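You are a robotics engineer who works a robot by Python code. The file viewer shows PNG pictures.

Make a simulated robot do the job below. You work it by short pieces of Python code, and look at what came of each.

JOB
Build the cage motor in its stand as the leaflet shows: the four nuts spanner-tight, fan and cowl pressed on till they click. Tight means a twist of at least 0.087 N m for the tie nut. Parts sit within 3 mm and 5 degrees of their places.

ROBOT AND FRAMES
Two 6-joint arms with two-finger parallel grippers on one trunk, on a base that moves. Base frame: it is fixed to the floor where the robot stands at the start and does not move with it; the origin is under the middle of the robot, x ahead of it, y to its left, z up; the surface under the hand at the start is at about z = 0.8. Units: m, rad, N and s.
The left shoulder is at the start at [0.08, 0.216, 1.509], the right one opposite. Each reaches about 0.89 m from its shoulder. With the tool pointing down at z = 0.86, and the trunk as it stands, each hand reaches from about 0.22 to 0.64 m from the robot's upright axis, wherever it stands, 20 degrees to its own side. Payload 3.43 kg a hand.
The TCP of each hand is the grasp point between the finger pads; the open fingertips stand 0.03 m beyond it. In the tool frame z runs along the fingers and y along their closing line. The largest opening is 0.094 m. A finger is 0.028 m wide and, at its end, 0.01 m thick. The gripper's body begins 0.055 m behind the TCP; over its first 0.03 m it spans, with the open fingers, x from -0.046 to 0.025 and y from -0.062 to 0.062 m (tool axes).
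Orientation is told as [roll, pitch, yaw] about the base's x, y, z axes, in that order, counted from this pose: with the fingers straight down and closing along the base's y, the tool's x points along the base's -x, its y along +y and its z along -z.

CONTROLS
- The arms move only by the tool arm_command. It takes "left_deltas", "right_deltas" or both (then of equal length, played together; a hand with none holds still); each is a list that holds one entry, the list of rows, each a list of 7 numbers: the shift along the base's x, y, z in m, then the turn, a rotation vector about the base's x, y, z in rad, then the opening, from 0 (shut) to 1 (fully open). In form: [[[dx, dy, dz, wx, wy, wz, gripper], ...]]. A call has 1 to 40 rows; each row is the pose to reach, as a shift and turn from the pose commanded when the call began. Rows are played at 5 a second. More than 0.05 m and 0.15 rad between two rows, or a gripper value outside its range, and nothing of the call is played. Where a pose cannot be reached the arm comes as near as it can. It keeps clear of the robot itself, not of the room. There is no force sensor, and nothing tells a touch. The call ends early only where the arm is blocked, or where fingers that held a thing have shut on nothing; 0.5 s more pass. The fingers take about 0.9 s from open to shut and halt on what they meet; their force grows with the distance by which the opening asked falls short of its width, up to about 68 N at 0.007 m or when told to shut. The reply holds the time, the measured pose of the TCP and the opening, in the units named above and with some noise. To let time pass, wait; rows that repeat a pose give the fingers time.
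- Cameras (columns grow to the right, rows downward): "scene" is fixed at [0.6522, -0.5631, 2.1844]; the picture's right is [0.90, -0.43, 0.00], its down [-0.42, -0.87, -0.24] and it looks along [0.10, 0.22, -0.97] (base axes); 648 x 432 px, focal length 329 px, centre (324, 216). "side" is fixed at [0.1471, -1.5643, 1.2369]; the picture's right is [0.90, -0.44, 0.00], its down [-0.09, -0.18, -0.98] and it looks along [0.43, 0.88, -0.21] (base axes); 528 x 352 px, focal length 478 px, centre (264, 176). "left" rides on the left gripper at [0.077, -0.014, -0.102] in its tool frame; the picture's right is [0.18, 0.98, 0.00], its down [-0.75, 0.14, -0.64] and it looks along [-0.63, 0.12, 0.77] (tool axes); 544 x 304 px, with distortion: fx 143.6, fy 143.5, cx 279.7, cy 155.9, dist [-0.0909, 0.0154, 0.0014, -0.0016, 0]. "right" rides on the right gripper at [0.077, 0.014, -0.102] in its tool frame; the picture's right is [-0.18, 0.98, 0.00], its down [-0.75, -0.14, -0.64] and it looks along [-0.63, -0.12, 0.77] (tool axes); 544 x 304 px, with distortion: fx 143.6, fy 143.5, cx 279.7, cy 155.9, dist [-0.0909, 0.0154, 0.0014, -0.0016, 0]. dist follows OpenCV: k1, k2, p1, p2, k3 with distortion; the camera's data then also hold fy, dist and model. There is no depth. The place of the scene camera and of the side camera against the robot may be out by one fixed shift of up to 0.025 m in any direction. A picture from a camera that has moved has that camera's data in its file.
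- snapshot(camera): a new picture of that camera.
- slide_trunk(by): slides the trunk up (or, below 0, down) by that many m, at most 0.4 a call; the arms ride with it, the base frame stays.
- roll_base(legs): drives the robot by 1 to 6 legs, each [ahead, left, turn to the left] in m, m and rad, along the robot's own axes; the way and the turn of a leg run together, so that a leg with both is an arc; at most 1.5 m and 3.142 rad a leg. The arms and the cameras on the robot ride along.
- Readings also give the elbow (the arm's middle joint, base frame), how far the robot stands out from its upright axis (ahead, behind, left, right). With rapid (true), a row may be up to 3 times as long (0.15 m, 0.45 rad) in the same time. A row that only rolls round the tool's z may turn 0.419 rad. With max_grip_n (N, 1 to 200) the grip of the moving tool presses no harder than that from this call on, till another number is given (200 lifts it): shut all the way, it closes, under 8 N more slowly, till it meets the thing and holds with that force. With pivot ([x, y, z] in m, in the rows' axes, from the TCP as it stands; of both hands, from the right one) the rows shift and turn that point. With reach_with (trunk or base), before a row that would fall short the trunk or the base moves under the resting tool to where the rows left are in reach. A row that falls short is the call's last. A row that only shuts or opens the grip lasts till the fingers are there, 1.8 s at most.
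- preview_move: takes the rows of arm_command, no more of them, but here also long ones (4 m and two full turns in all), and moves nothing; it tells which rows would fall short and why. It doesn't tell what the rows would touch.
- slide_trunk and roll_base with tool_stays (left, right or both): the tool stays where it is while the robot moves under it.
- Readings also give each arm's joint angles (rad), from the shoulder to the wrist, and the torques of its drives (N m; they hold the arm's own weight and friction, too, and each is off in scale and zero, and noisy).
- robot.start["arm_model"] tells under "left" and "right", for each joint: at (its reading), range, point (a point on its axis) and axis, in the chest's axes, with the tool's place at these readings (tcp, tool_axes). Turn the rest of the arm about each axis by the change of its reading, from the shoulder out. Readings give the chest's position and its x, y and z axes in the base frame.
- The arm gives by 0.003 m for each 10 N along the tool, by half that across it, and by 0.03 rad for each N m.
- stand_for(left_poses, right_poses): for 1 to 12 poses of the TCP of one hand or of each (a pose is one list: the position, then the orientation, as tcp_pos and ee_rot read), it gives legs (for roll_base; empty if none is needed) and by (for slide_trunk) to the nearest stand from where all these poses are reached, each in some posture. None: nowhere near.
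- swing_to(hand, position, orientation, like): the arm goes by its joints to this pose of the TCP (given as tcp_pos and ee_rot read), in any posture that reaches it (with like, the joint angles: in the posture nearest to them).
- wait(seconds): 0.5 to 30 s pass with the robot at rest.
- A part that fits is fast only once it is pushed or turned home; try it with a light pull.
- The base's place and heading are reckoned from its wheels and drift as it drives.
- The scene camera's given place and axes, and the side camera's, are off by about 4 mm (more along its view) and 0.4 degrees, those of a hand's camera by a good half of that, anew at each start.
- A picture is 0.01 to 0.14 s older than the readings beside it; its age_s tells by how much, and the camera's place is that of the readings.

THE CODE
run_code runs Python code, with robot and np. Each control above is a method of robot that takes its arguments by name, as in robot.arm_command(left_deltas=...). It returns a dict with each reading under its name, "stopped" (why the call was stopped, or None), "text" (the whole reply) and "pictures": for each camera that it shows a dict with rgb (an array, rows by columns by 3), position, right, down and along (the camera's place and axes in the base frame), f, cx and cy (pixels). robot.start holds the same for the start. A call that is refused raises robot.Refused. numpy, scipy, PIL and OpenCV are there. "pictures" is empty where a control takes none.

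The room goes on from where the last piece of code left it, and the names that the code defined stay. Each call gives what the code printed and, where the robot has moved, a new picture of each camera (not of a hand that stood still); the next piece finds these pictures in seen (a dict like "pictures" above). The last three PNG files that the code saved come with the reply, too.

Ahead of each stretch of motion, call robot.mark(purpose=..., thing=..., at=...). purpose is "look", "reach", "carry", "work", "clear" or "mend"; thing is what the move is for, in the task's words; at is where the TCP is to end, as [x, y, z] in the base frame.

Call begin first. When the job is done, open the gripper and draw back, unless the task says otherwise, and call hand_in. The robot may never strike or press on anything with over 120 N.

Request:
begin()

```text
The code runs in /workdir/runs/start0.
t: 0.0
left_tcp_pos: [0.5316, -0.0051, 1.0969]
left_ee_rot: [0.0, 0.001, 0.0]
left_opening: 0.0942
left_joint angles: [-0.452, 0.475, 0.0, 1.529, 0.0, -2.004, 0.452]
left_joint torques: [1.15, 16.33, -0.08, 5.86, -0.35, 0.11, 0.08]
left_elbow: [0.2547, 0.1279, 1.2036]
right_tcp_pos: [0.3833, -0.4233, 1.0]
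right_ee_rot: [0.0, -0.001, 0.001]
right_opening: 0.094
right_joint angles: [0.599, 0.045, 0.0, 1.819, 0.0, -1.866, -0.599]
right_joint torques: [-0.37, 9.93, 0.5, 9.76, 0.09, -0.17, 0.01]
right_elbow: [0.1234, -0.2456, 1.1486]
trunk travel left (down, up): [-0.84, 0.0]
robot x, y, heading: [0.0012, -0.0021, 0.004]
stands out: [0.584, 0.332, 0.309, 0.485]
chest position: [0.0012, -0.0004, 1.5088]
chest axes: [[1.0, 0.0, -0.0002], [0.0, 1.0, 0.0001], [0.0002, -0.0001, 1.0]]
at 0 s; pictures: scene, right, left, side
```

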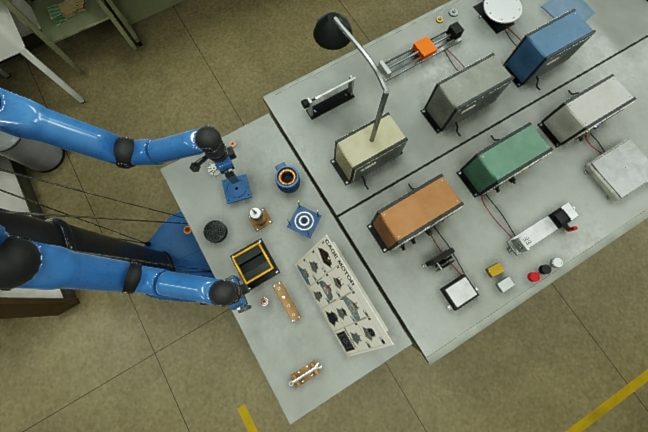

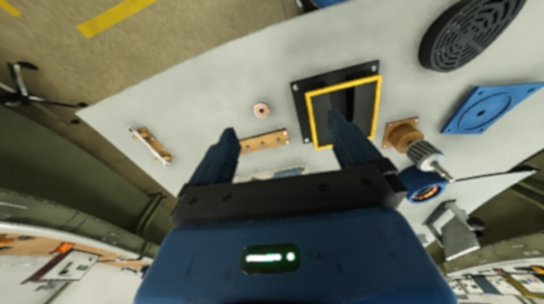

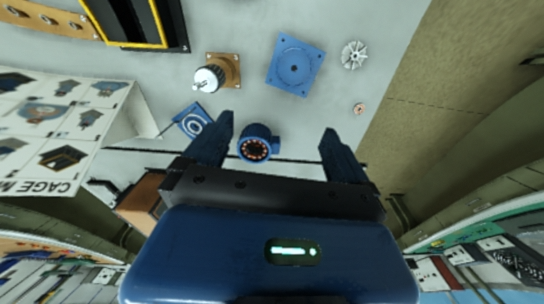

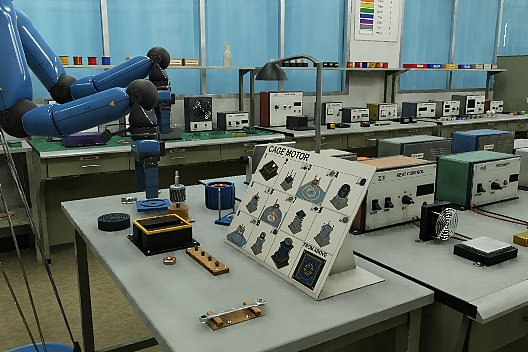

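```python
from PIL import Image
import cv2
print(robot.start.keys())
print(robot.start['text'])
print(robot.start['arm_model'])
P=robot.start['pictures']
for k,v in P.items():
    print(k,{a:b for a,b in v.items() if a!='rgb'}, v['rgb'].shape)
def crop(pic,x0,y0,x1,y1,s,name):
    im=pic['rgb'] if isinstance(pic,dict) else pic
    c=im[y0:y1,x0:x1]
    c=cv2.resize(c,None,fx=s,fy=s,interpolation=cv2.INTER_CUBIC)
    Image.fromarray(c).save(name)
crop(P['side'],210,135,400,310,6,'a.png')
crop(P['scene'],150,110,420,430,4,'b.png')
crop(P['side'],80,160,280,345,6,'c.png')
```

```text
dict_keys(['stopped', 'text', 't', 'left_tcp_pos', 'left_ee_rot', 'left_opening', 'left_joint angles', 'left_joint torques', 'left_elbow', 'right_tcp_pos', 'right_ee_rot', 'right_opening', 'right_joint angles', 'right_joint torques', 'right_elbow', 'trunk travel left (down, up)', 'robot x, y, heading', 'stands out', 'chest position', 'chest axes', 'pictures', 'arm_model'])
t: 0.0
left_tcp_pos: [0.5316, -0.0051, 1.0969]
left_ee_rot: [0.0, 0.001, 0.0]
left_opening: 0.0942
left_joint angles: [-0.452, 0.475, 0.0, 1.529, 0.0, -2.004, 0.452]
left_joint torques: [1.15, 16.33, -0.08, 5.86, -0.35, 0.11, 0.08]
left_elbow: [0.2547, 0.1279, 1.2036]
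right_tcp_pos: [0.3833, -0.4233, 1.0]
right_ee_rot: [0.0, -0.001, 0.001]
right_opening: 0.094
right_joint angles: [0.599, 0.045, 0.0, 1.819, 0.0, -1.866, -0.599]
right_joint torques: [-0.37, 9.93, 0.5, 9.76, 0.09, -0.17, 0.01]
right_elbow: [0.1234, -0.2456, 1.1486]
trunk travel left (down, up): [-0.84, 0.0]
robot x, y, heading: [0.0012, -0.0021, 0.004]
stands out: [0.584, 0.332, 0.309, 0.485]
chest position: [0.0012, -0.0004, 1.5088]
chest axes: [[1.0, 0.0, -0.0002], [0.0, 1.0, 0.0001], [0.0002, -0.0001, 1.0]]
{'left': {'at': [-0.45274, 0.47403, 0.0, 1.52978, 0.0, -2.00364, 0.45274], 'range': [[-1.8675, 1.8675], [-1.15192, 2.16421], [0.0, 0.0], [0.03491, 2.56563], [-2.86234, 2.86234], [-2.00713, 2.00713], [-3.00197, 3.00197]], 'point': [[0.0797, 0.2158, 0.1021], [0.0797, 0.2158, 0.0002], [0.1243, 0.194, -0.0965], [0.2581, 0.129, -0.3053], [0.3551, 0.0818, -0.2963], [0.5313, -0.0039, -0.2056], [0.5313, -0.0039, -0.2756]], 'axis': [[-0.0002, 0.0001, 1.0], [-0.4374, -0.8992, 0.0], [0.0, 0.0, 0.0], [-0.4374, -0.8992, 0.0], [-0.8162, 0.397, -0.4198], [-0.4374, -0.8993, -0.0001], [-0.0003, 0.0001, 1.0]], 'slides': [False, False, False, False, False, False, False], 'tcp': [0.5314, -0.0039, -0.4106], 'tool_axes': [[-1.0, 0.0, -0.0003], [0.0, 1.0, -0.0001], [0.0003, -0.0001, -1.0]]}, 'right': {'at': [0.59917, 0.04555, 0.0, 1.81933, 0.0, -1.86506, -0.599], 'range': [[-1.8675, 1.8675], [-1.15192, 2.16421], [0.0, 0.0], [0.03491, 2.56563], [-2.86234, 2.86234], [-2.00713, 2.00713], [-3.00197, 3.00197]], 'point': [[0.0797, -0.2155, 0.1021], [0.0797, -0.2155, 0.0002], [0.0838, -0.2183, -0.1084], [0.1239, -0.2457, -0.3601], [0.2131, -0.3066, -0.366], [0.3838, -0.4231, -0.3034], [0.3838, -0.4231, -0.3734]], 'axis': [[0.0002, -0.0001, -1.0], [-0.5639, -0.8258, 0.0], [0.0, 0.0, 0.0], [-0.5639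, -0.8258, 0.0], [0.7903, -0.5397, 0.2902], [-0.5639, -0.8258, 0.0], [0.0001, -0.0001, -1.0]], 'slides': [False, False, False, False, False, False, False], 'tcp': [0.3838, -0.4231, -0.5084], 'tool_axes': [[-1.0, 0.0001, -0.0001], [0.0001, 1.0, -0.0001], [0.0001, -0.0001, -1.0]]}}
scene {'position': array([ 0.6522, -0.5631,  2.1844]), 'right': array([ 0.9016, -0.4327,  0.    ]), 'down': array([-0.4198, -0.8748, -0.242 ]), 'along': array([ 0.1047,  0.2182, -0.9703]), 'f': 328.9, 'cx': 324.0, 'cy': 216.0, 'age_s': 0.045} (432, 648, 3)
right {'position': array([ 0.308 , -0.4081,  1.1037]), 'right': array([1.849e-01, 9.828e-01, 9.000e-04]), 'down': array([ 0.7525, -0.142 ,  0.6431]), 'along': array([ 0.6321, -0.1182, -0.7658]), 'f': 143.6, 'cx': 279.7, 'cy': 155.9, 'fy': 143.5, 'dist': array([-0.0909,  0.0154,  0.0014, -0.0016,  0.    ]), 'model': 'radial', 'age_s': 0.037} (304, 544, 3)
left {'position': array([ 0.4552, -0.0186,  1.2003]), 'right': array([-0.1825,  0.9832,  0.002 ]), 'down': array([0.7545, 0.1388, 0.6415]), 'along': array([ 0.6304,  0.1187, -0.7671]), 'f': 143.6, 'cx': 279.7, 'cy': 155.9, 'fy': 143.5, 'dist': array([-0.0909,  0.0154,  0.0014, -0.0016,  0.    ]), 'model': 'radial', 'age_s': 0.014} (304, 544, 3)
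side {'position': array([ 0.1471, -1.5643,  1.2369]), 'right': array([ 0.8958, -0.4444,  0.    ]), 'down': array([-0.0918, -0.185 , -0.9784]), 'along': array([ 0.4348,  0.8765, -0.2065]), 'f': 478.4, 'cx': 264.0, 'cy': 176.0, 'age_s': 0.029} (352, 528, 3)
at 0 s; pictures: a.png, b.png, c.png
```

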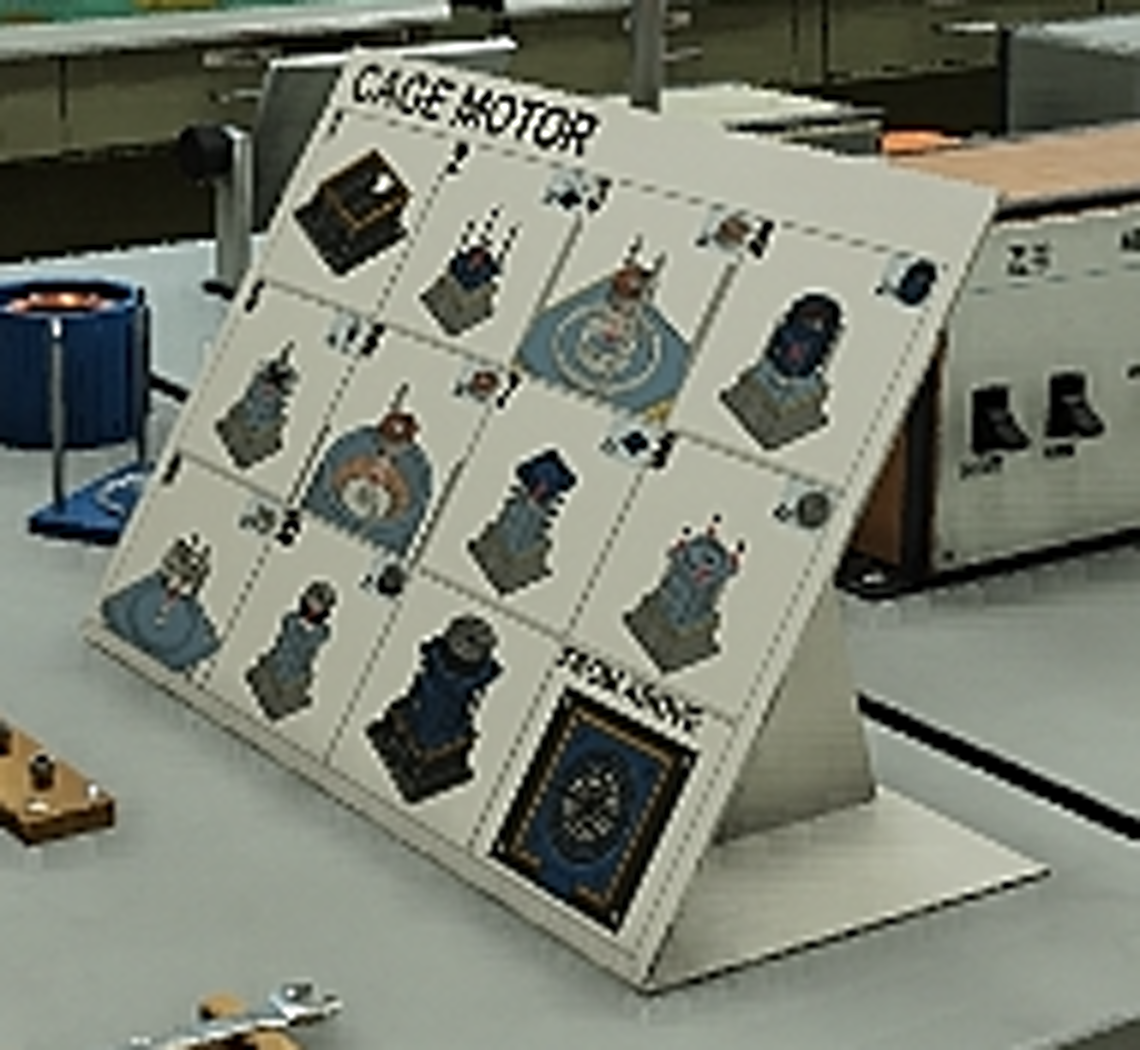

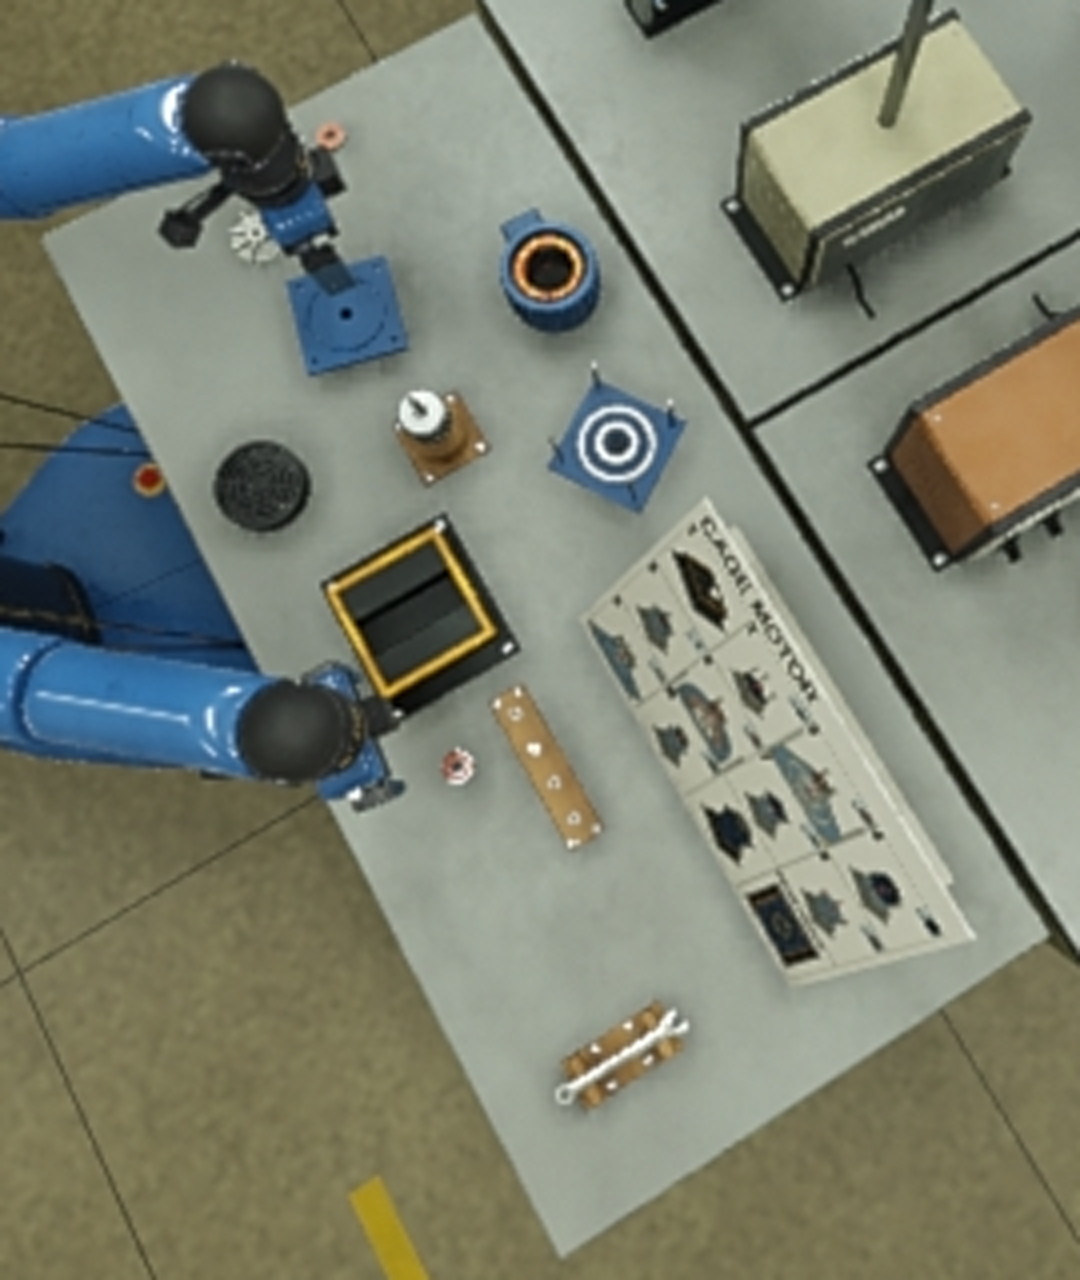

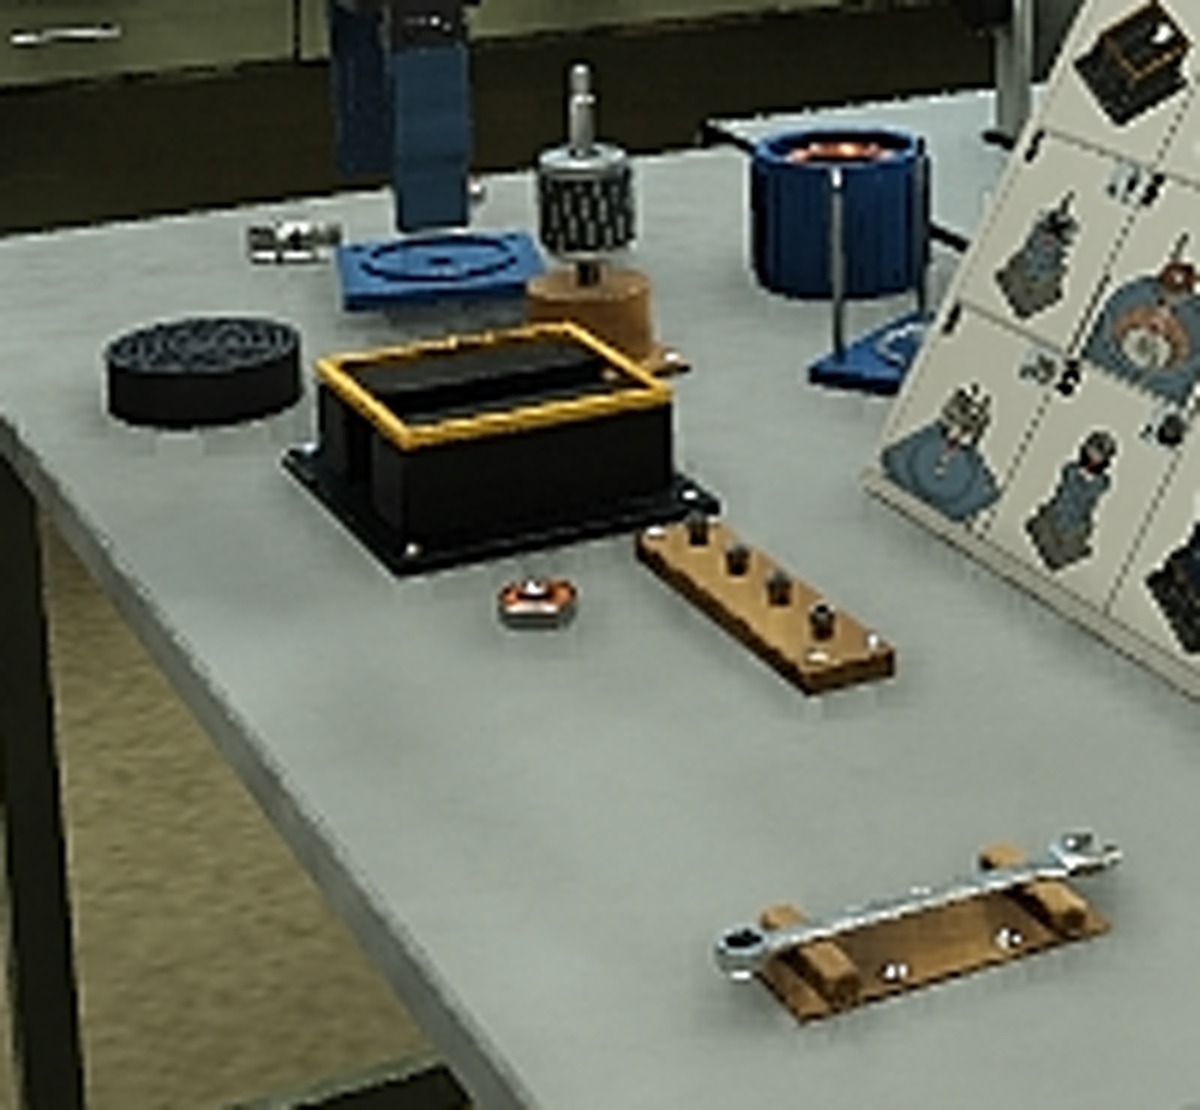

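```python
import time
def avg(cam,n=6):
    acc=None
    for i in range(n):
        r=robot.snapshot(camera=cam)
        p=r['pictures'][cam]
        acc=p['rgb'].astype(np.float32) if acc is None else acc+p['rgb']
    q=dict(p); q['rgb']=np.clip(acc/n+0.5,0,255).astype(np.uint8); q['f32']=acc/n
    q['r']={k:v for k,v in r.items() if k!='pictures'}
    return q
t0=time.time()
A={c:avg(c,6) for c in ['scene','side','left','right']}
print(time.time()-t0)
print(A['left']['r']['text'])
crop(A['left'],0,0,272,200,5,'a.png')
crop(A['left'],160,0,400,180,5,'b.png')
crop(A['right'],200,0,544,220,4,'c.png')
```

```text
10.05610728263855
taken
at 0 s; pictures: a.png, b.png, c.png
```

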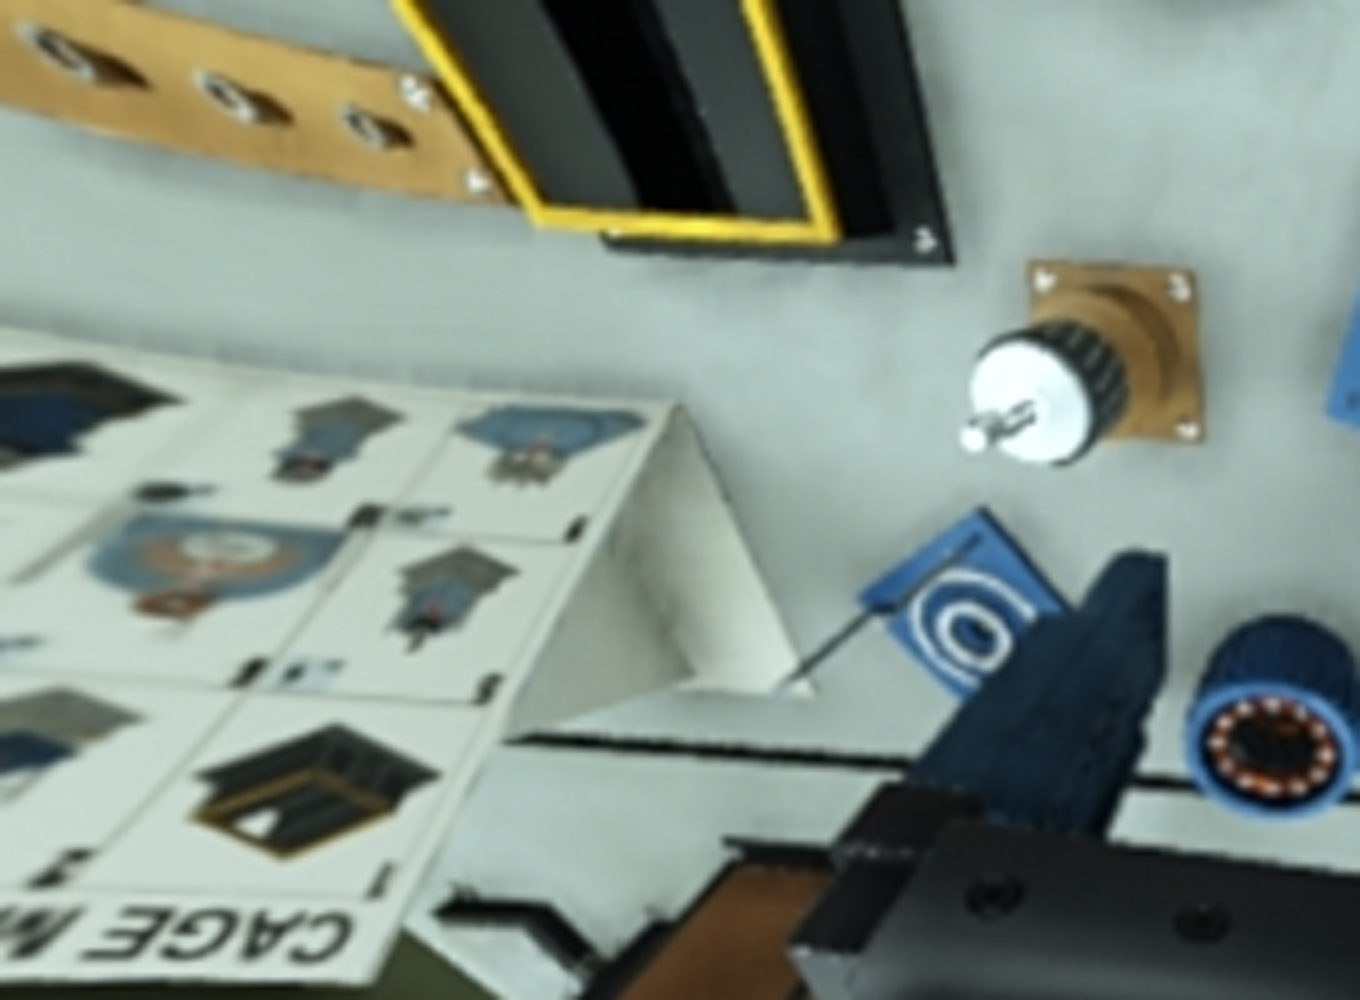

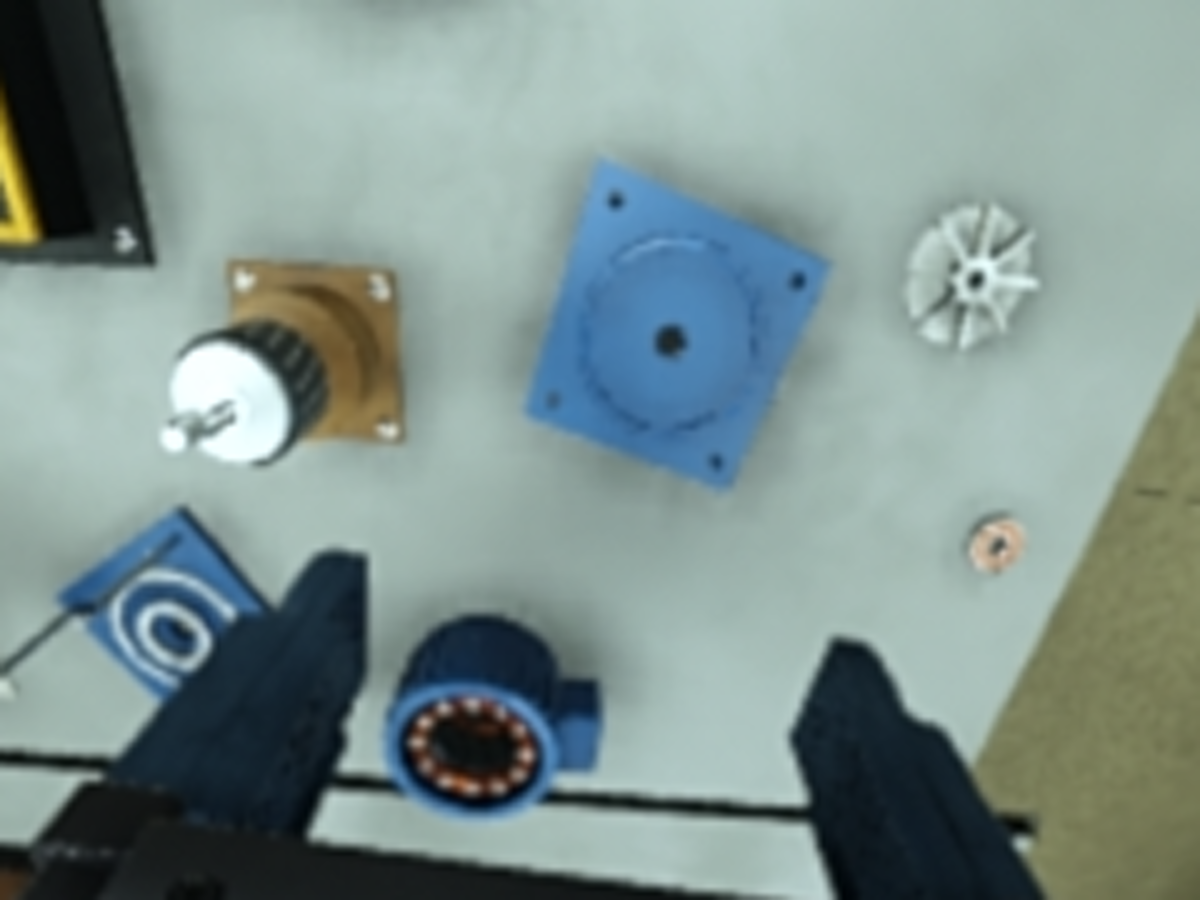

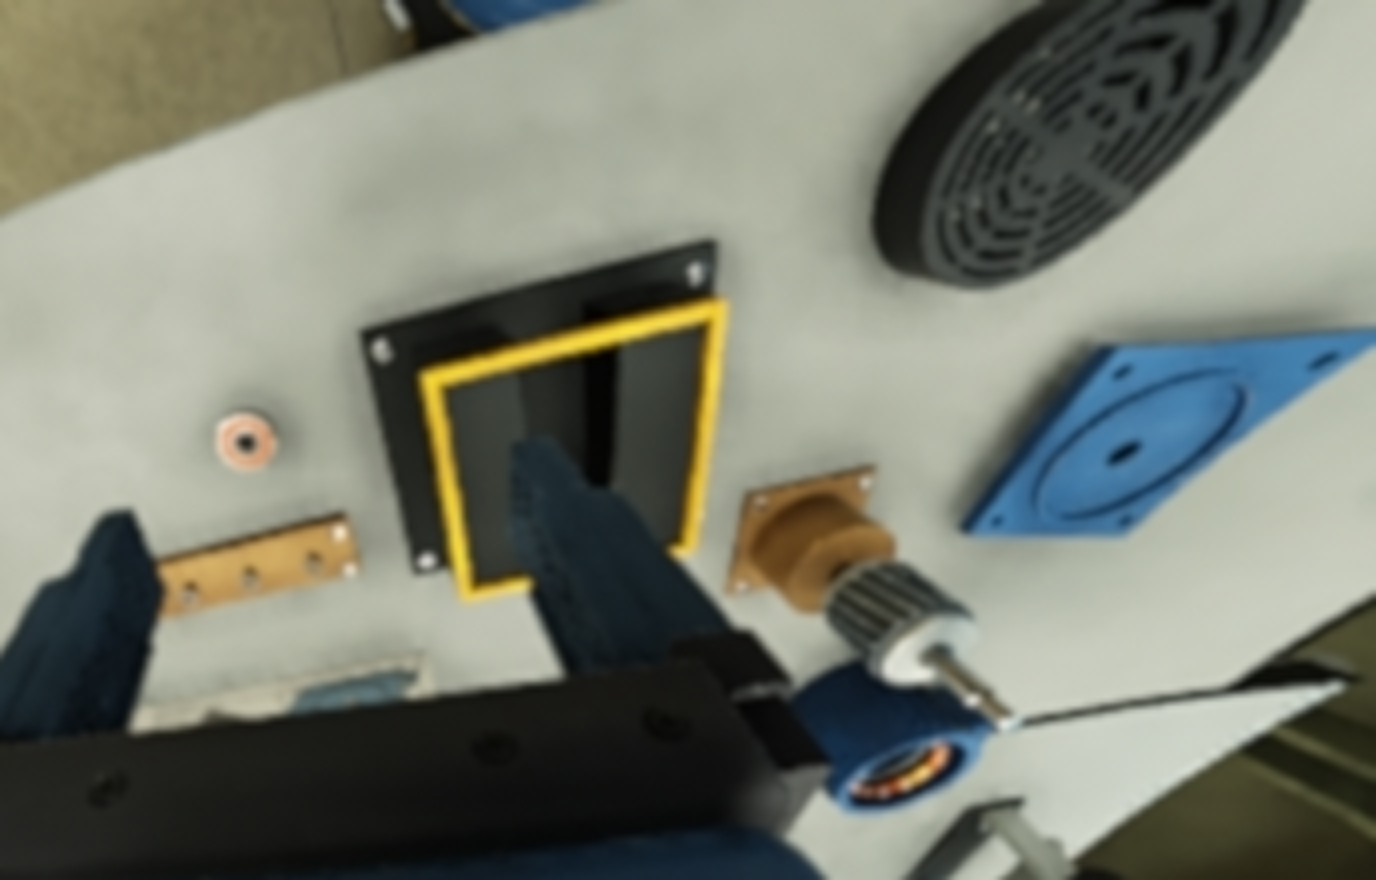

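```python
from scipy.spatial.transform import Rotation as Rot
from scipy.optimize import least_squares
np.set_printoptions(precision=4,suppress=True,linewidth=160)
def camR(p):
    M=np.array([p['right'],p['down'],p['along']],float)
    U,_,Vt=np.linalg.svd(M); return U@Vt
def proj(p,X):
    X=np.asarray(X,float); sh=X.shape[:-1]
    c=(X.reshape(-1,3)-p['position'])@camR(p).T
    x=c[:,0]/c[:,2]; y=c[:,1]/c[:,2]
    if 'dist' in p:
        k1,k2,p1,p2,k3=p['dist']; r2=x*x+y*y
        rad=1+k1*r2+k2*r2*r2+k3*r2**3
        xd=x*rad+2*p1*x*y+p2*(r2+2*x*x); yd=y*rad+p1*(r2+2*y*y)+2*p2*x*y
        x,y=xd,yd
    u=np.stack([p['f']*x+p['cx']+OFF,p.get('fy',p['f'])*y+p['cy']+OFF],-1)
    u[c[:,2]<=0]=-1e4
    return u.reshape(sh+(2,))
OFF=-0.5   # pixel index convention (centre 324 of 648 => edge coordinates)
def ray(p,uv):
    uv=np.asarray(uv,float); sh=uv.shape[:-1]; uv=uv.reshape(-1,2)
    xd=(uv[:,0]-OFF-p['cx'])/p['f']; yd=(uv[:,1]-OFF-p['cy'])/p.get('fy',p['f'])
    x,y=xd.copy(),yd.copy()
    if 'dist' in p:
        k1,k2,p1,p2,k3=p['dist']
        for i in range(200):
            r2=x*x+y*y; rad=1+k1*r2+k2*r2*r2+k3*r2**3
            x=0.5*x+0.5*(xd-2*p1*x*y-p2*(r2+2*x*x))/rad; y=0.5*y+0.5*(yd-p1*(r2+2*y*y)-2*p2*x*y)/rad
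    d=np.stack([x,y,np.ones_like(x)],-1)@camR(p)
    d/=np.linalg.norm(d,axis=-1,keepdims=True)
    return d.reshape(sh+(3,))
def onz(p,uv,z):
    d=ray(p,uv); t=(z-p['position'][2])/d[...,2]
    return p['position']+d*t[...,None]
def tri(obs):
    Am=np.zeros((3,3)); b=np.zeros(3)
    for p,uv in obs:
        d=ray(p,uv); M=np.eye(3)-np.outer(d,d); Am+=M; b+=M@p['position']
    X=np.linalg.solve(Am,b)
    return X,[np.round(proj(p,X)-np.array(uv),2) for p,uv in obs]
def ortho(p,xc,yc,z,hx,hy,res,name=None,grid=0.01,lab=5,gamma=1.0):
    # up = +x, left = +y
    nx=int(round(2*hx/res)); ny=int(round(2*hy/res))
    xs=xc+hx-(np.arange(nx))*res; ys=yc+hy-(np.arange(ny))*res
    X=np.stack(list(np.meshgrid(xs,ys,indexing='ij'))+[np.full((nx,ny),z)],-1)
    u=proj(p,X).astype(np.float32)
    im=cv2.remap(p['rgb'],u[...,0],u[...,1],cv2.INTER_CUBIC)
    if gamma!=1: im=(255*(im/255.)**gamma).astype(np.uint8)
    if grid:
        ov=im.copy()
        for k in range(int(np.ceil((xc-hx)/grid)),int(np.floor((xc+hx)/grid))+1):
            r=int(round((xc+hx-k*grid)/res)); cv2.line(ov,(0,r),(ny,r),(255,0,0) if k%lab==0 else (255,255,0),1)
        for k in range(int(np.ceil((yc-hy)/grid)),int(np.floor((yc+hy)/grid))+1):
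            c=int(round((yc+hy-k*grid)/res)); cv2.line(ov,(c,0),(c,nx),(255,0,0) if k%lab==0 else (255,255,0),1)
        im=cv2.addWeighted(im,0.72,ov,0.28,0)
        for k in range(int(np.ceil((xc-hx)/grid)),int(np.floor((xc+hx)/grid))+1):
            if k%lab==0: cv2.putText(im,'%.3f'%(k*grid),(2,int(round((xc+hx-k*grid)/res))-2),0,0.45,(255,0,255),1)
        for k in range(int(np.ceil((yc-hy)/grid)),int(np.floor((yc+hy)/grid))+1):
            if k%lab==0: cv2.putText(im,'%.3f'%(k*grid),(int(round((yc+hy-k*grid)/res))+2,12),0,0.45,(255,0,255),1)
    if name: Image.fromarray(im).save(name)
    return im
def zoom(pic,x0,y0,x1,y1,s,name=None,pts=None,lines=None,gamma=1.0,tick=10):
    im=pic['rgb']
    H,W=int((y1-y0)*s),int((x1-x0)*s)
    uu,vv=np.meshgrid(x0+np.arange(W)/s,y0+np.arange(H)/s)   # pixel = x0+col/s exactly
    c=cv2.remap(im,uu.astype(np.float32),vv.astype(np.float32),cv2.INTER_CUBIC)
    if gamma!=1: c=(255*(c/255.)**gamma).astype(np.uint8)
    for x in range(int(np.ceil(x0/tick))*tick,int(x1),tick):
        cv2.line(c,(int((x-x0)*s),0),(int((x-x0)*s),6),(255,0,255),1); cv2.putText(c,str(x),(int((x-x0)*s)+1,16),0,0.35,(255,0,255),1)
    for y in range(int(np.ceil(y0/tick))*tick,int(y1),tick):
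        cv2.line(c,(0,int((y-y0)*s)),(6,int((y-y0)*s)),(255,0,255),1); cv2.putText(c,str(y),(8,int((y-y0)*s)+4),0,0.35,(255,0,255),1)
    if lines is not None:
        cols=[(255,0,0),(0,255,0),(255,0,255),(0,255,255),(255,128,0)]
        for i,L in enumerate(lines):
            u=((proj(pic,np.array(L))-[x0,y0])*s*16).round().astype(np.int32)
            cv2.polylines(c,[u],False,cols[i%5],1,cv2.LINE_AA,4)
    if pts is not None:
        for X in pts:
            u=((proj(pic,np.array(X))-[x0,y0])*s).round().astype(int)
            cv2.drawMarker(c,(int(u[0]),int(u[1])),(255,0,0),cv2.MARKER_CROSS,10,1)
    if name: Image.fromarray(c).save(name)
    return c
ortho(A['scene'],0.58,-0.3,0.8,0.3,0.65,0.001,'a.png',grid=0.05,lab=2)
ortho(A['left'],0.58,-0.15,0.8,0.27,0.45,0.0007,'b.png',grid=0.05,lab=2)
ortho(A['right'],0.55,-0.38,0.8,0.27,0.48,0.0007,'c.png',grid=0.05,lab=2)
```

```text
at 0 s; pictures: a.png, b.png, c.png
```

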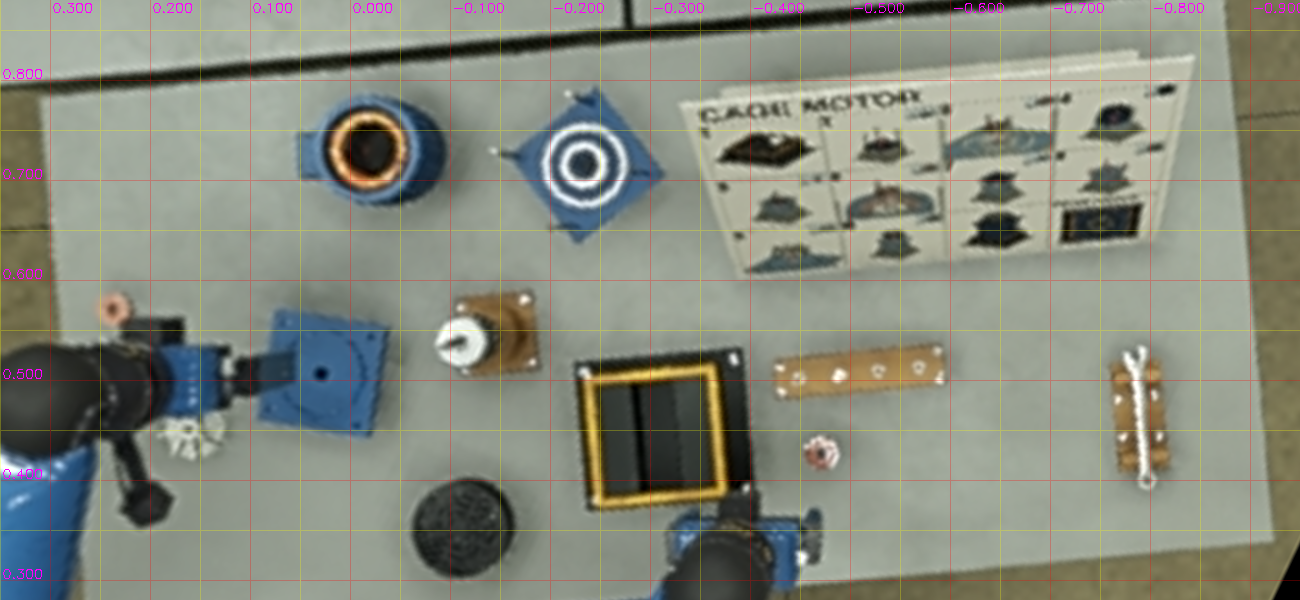

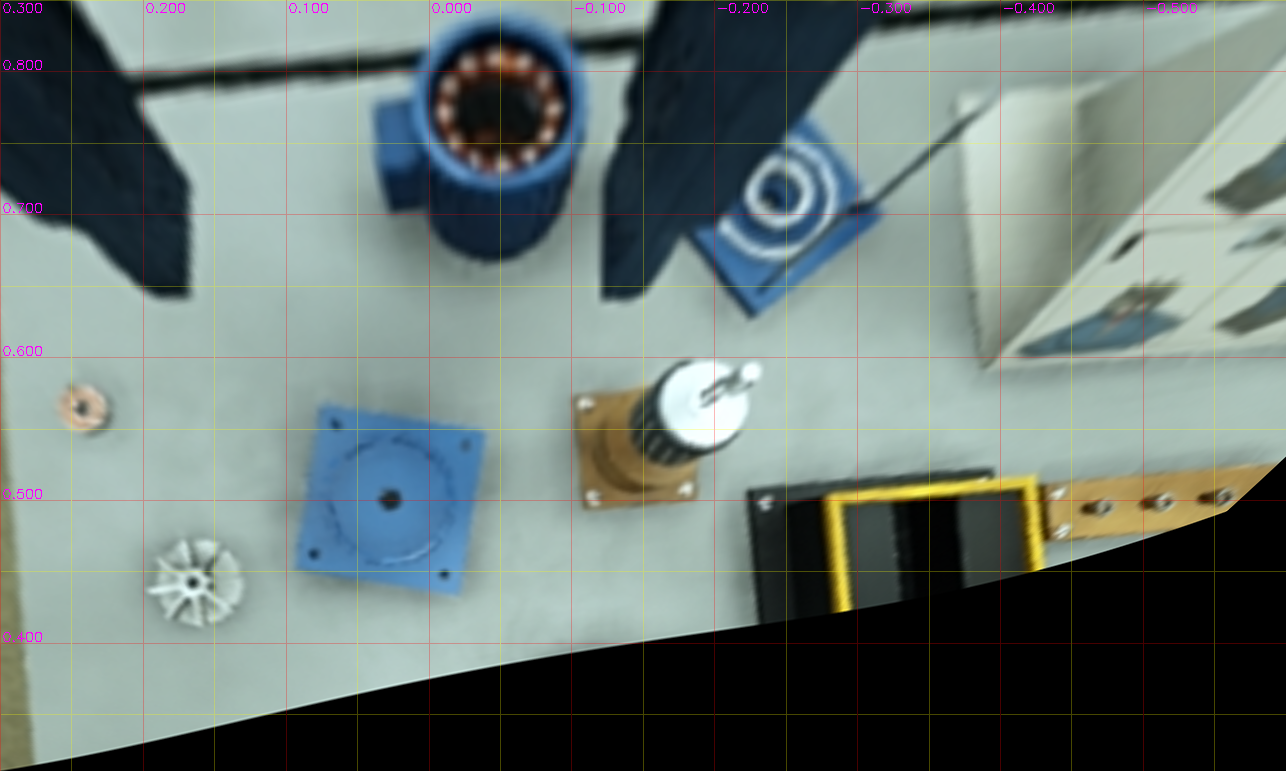

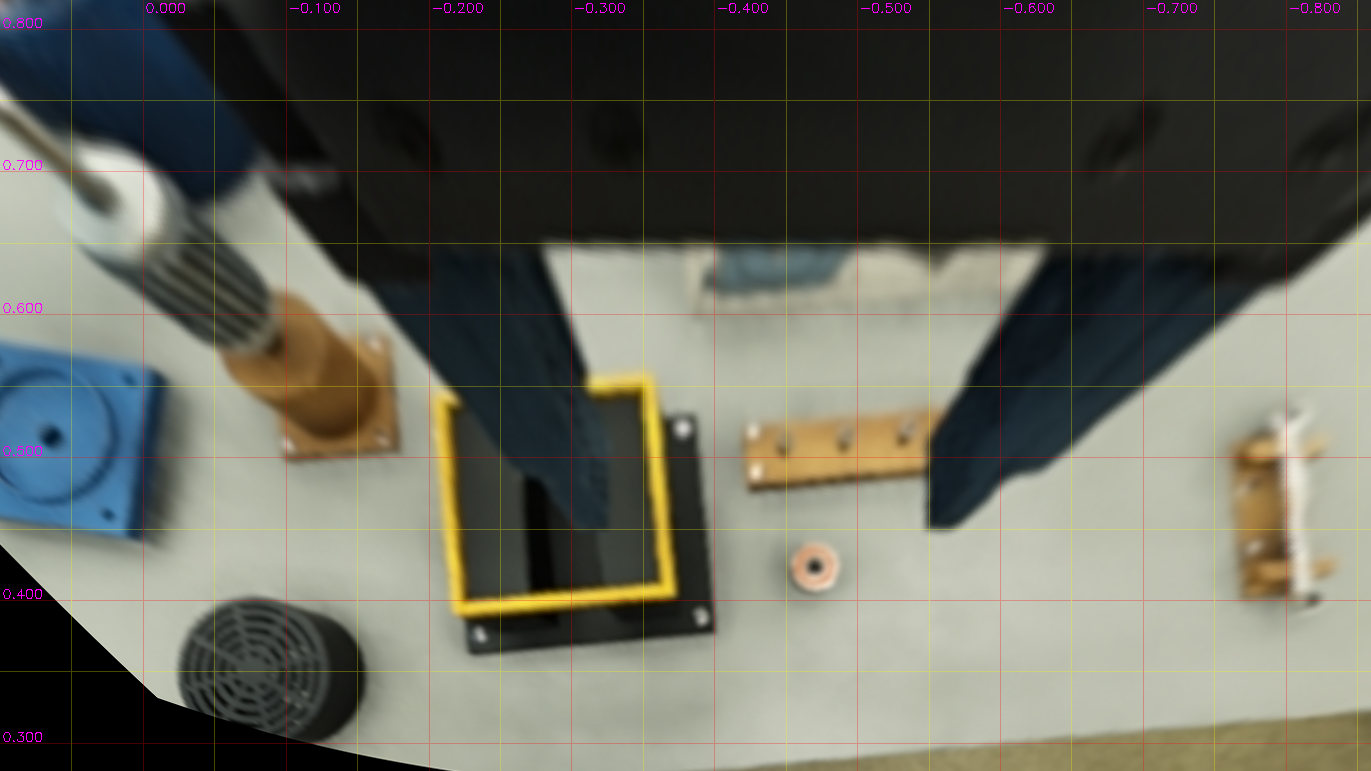

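```python
A['side']=avg('side',16)
src=np.float32([[210+352/6-.42,135+52/6-.42],[210+1000/6-.42,135+192/6-.42],[210+648/6-.42,135+985/6-.42],[210+80/6-.42,135+630/6-.42]])
dst=np.float32([[0,0],[1400,0],[1400,1000],[0,1000]])
Hm=cv2.getPerspectiveTransform(src,dst)
im=cv2.warpPerspective(A['side']['rgb'],Hm,(1400,1000),flags=cv2.INTER_LANCZOS4)
Image.fromarray((255*(im/255.)**0.65).astype(np.uint8)).save('a.png')
zoom(A['side'],110,160,260,260,9,'b.png',gamma=0.7)
zoom(A['scene'],195,135,335,295,7,'c.png',gamma=0.7)
```

```text
at 0 s; pictures: a.png, b.png, c.png
```

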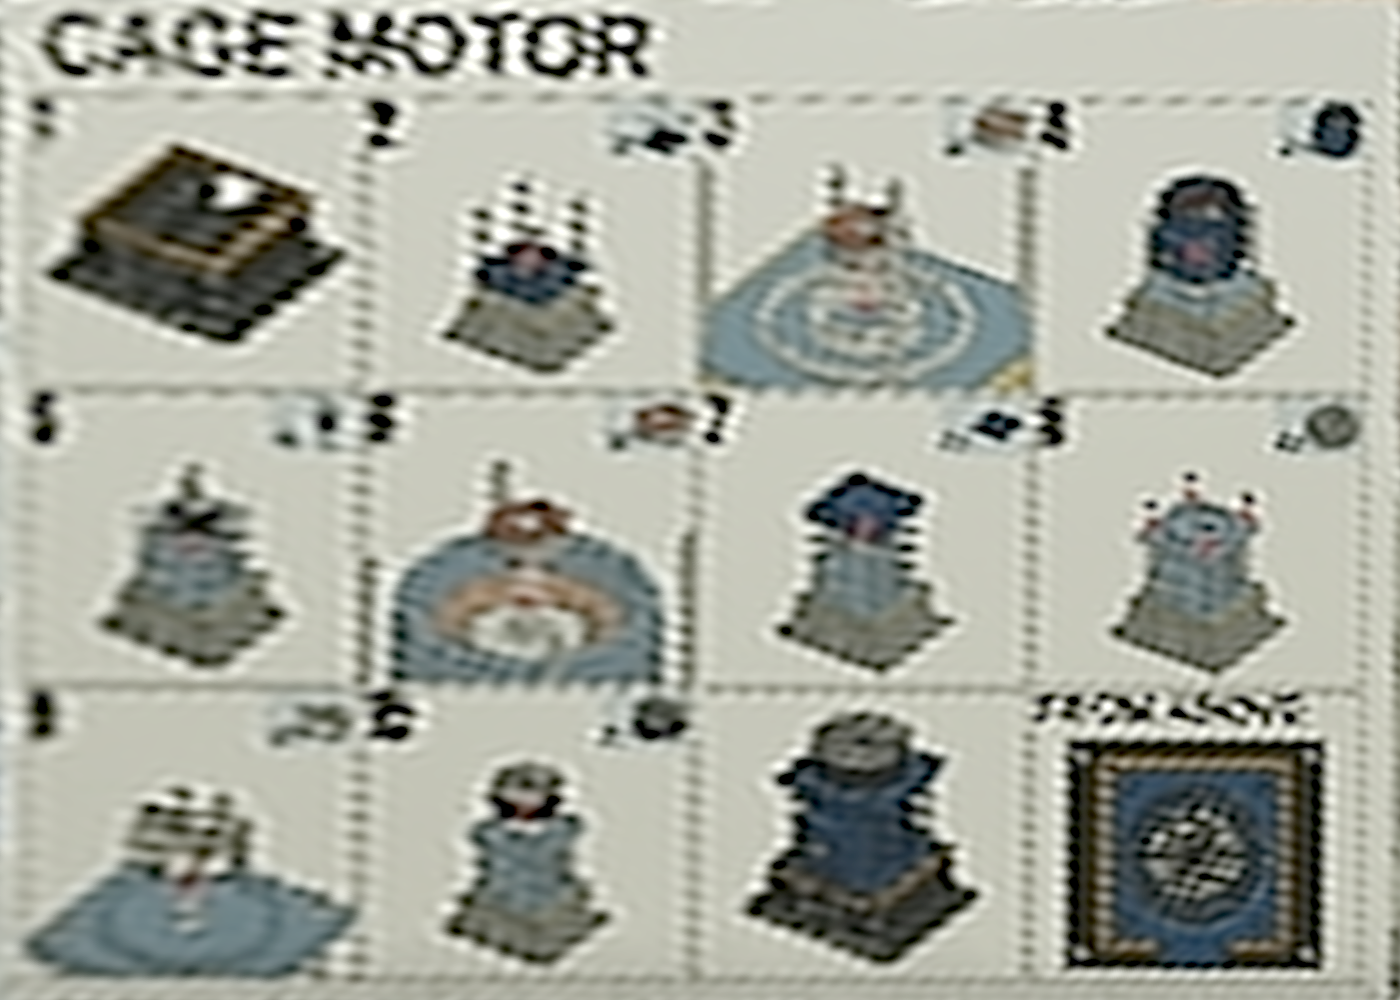

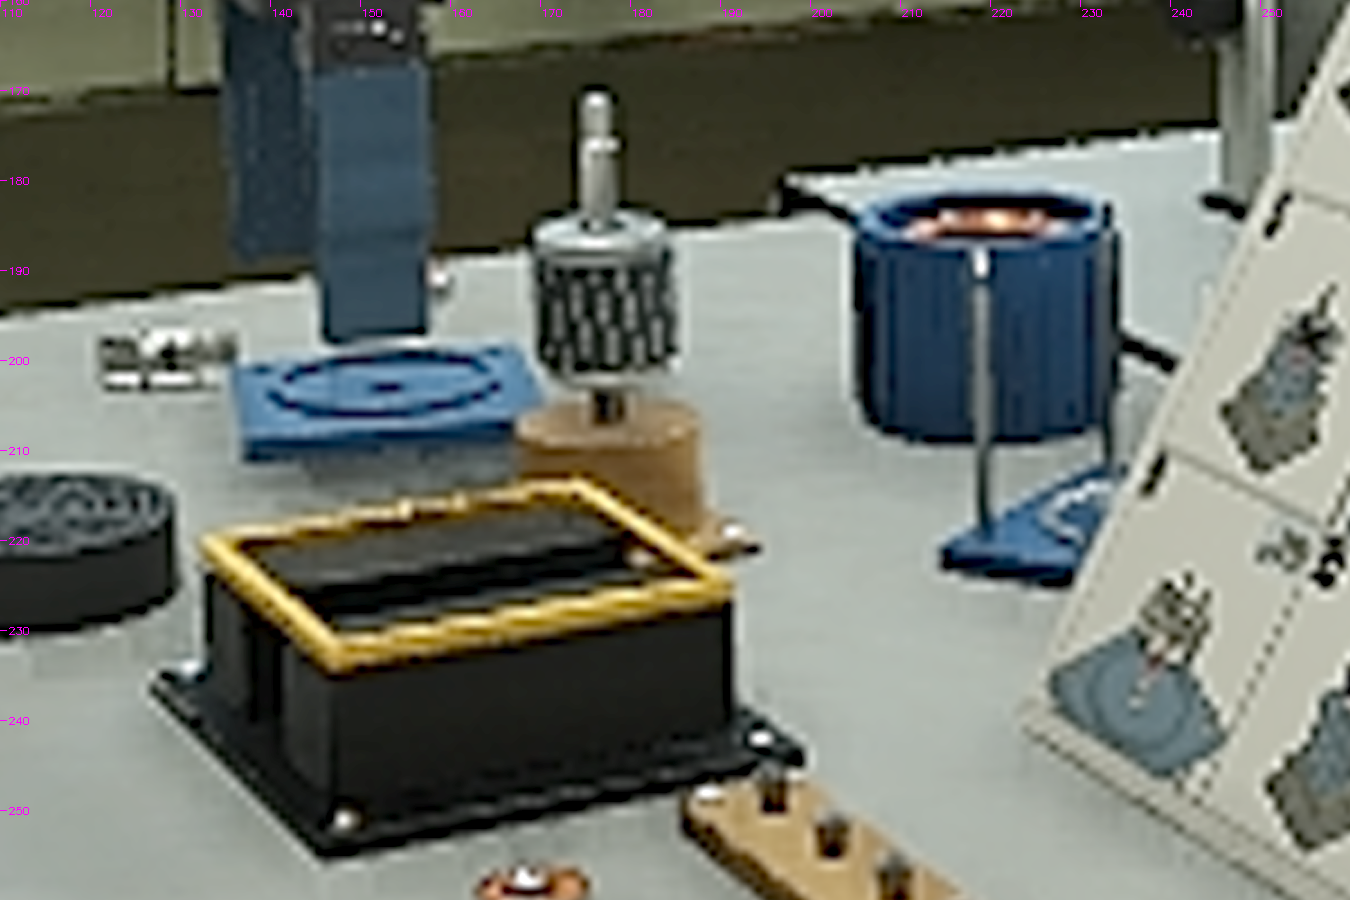

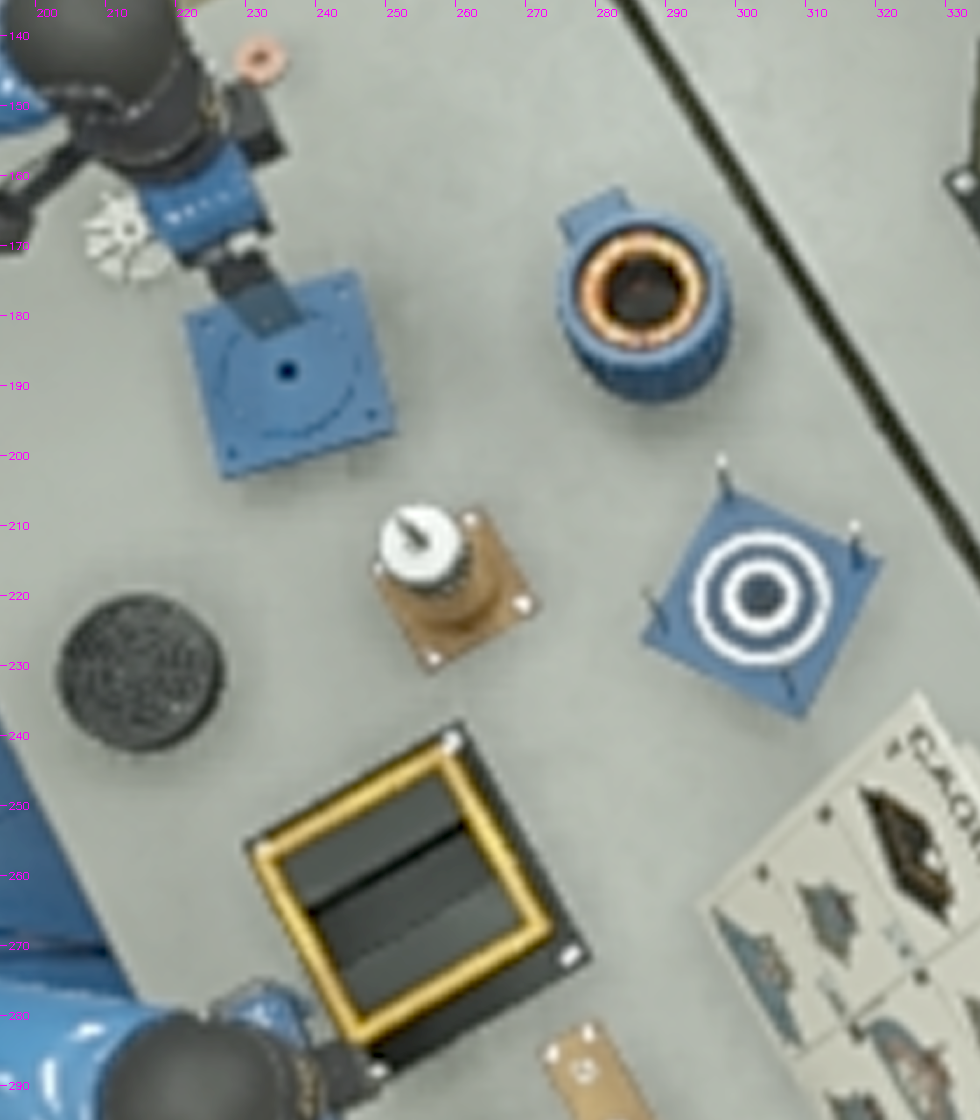

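```python
zoom(A['left'],90,0,270,150,8,'a.png',gamma=0.8)
zoom(A['left'],225,20,385,170,8,'b.png',gamma=0.8)
zoom(A['right'],230,50,430,170,7,'c.png',gamma=0.8)
```

```text
at 0 s; pictures: a.png, b.png, c.png
```

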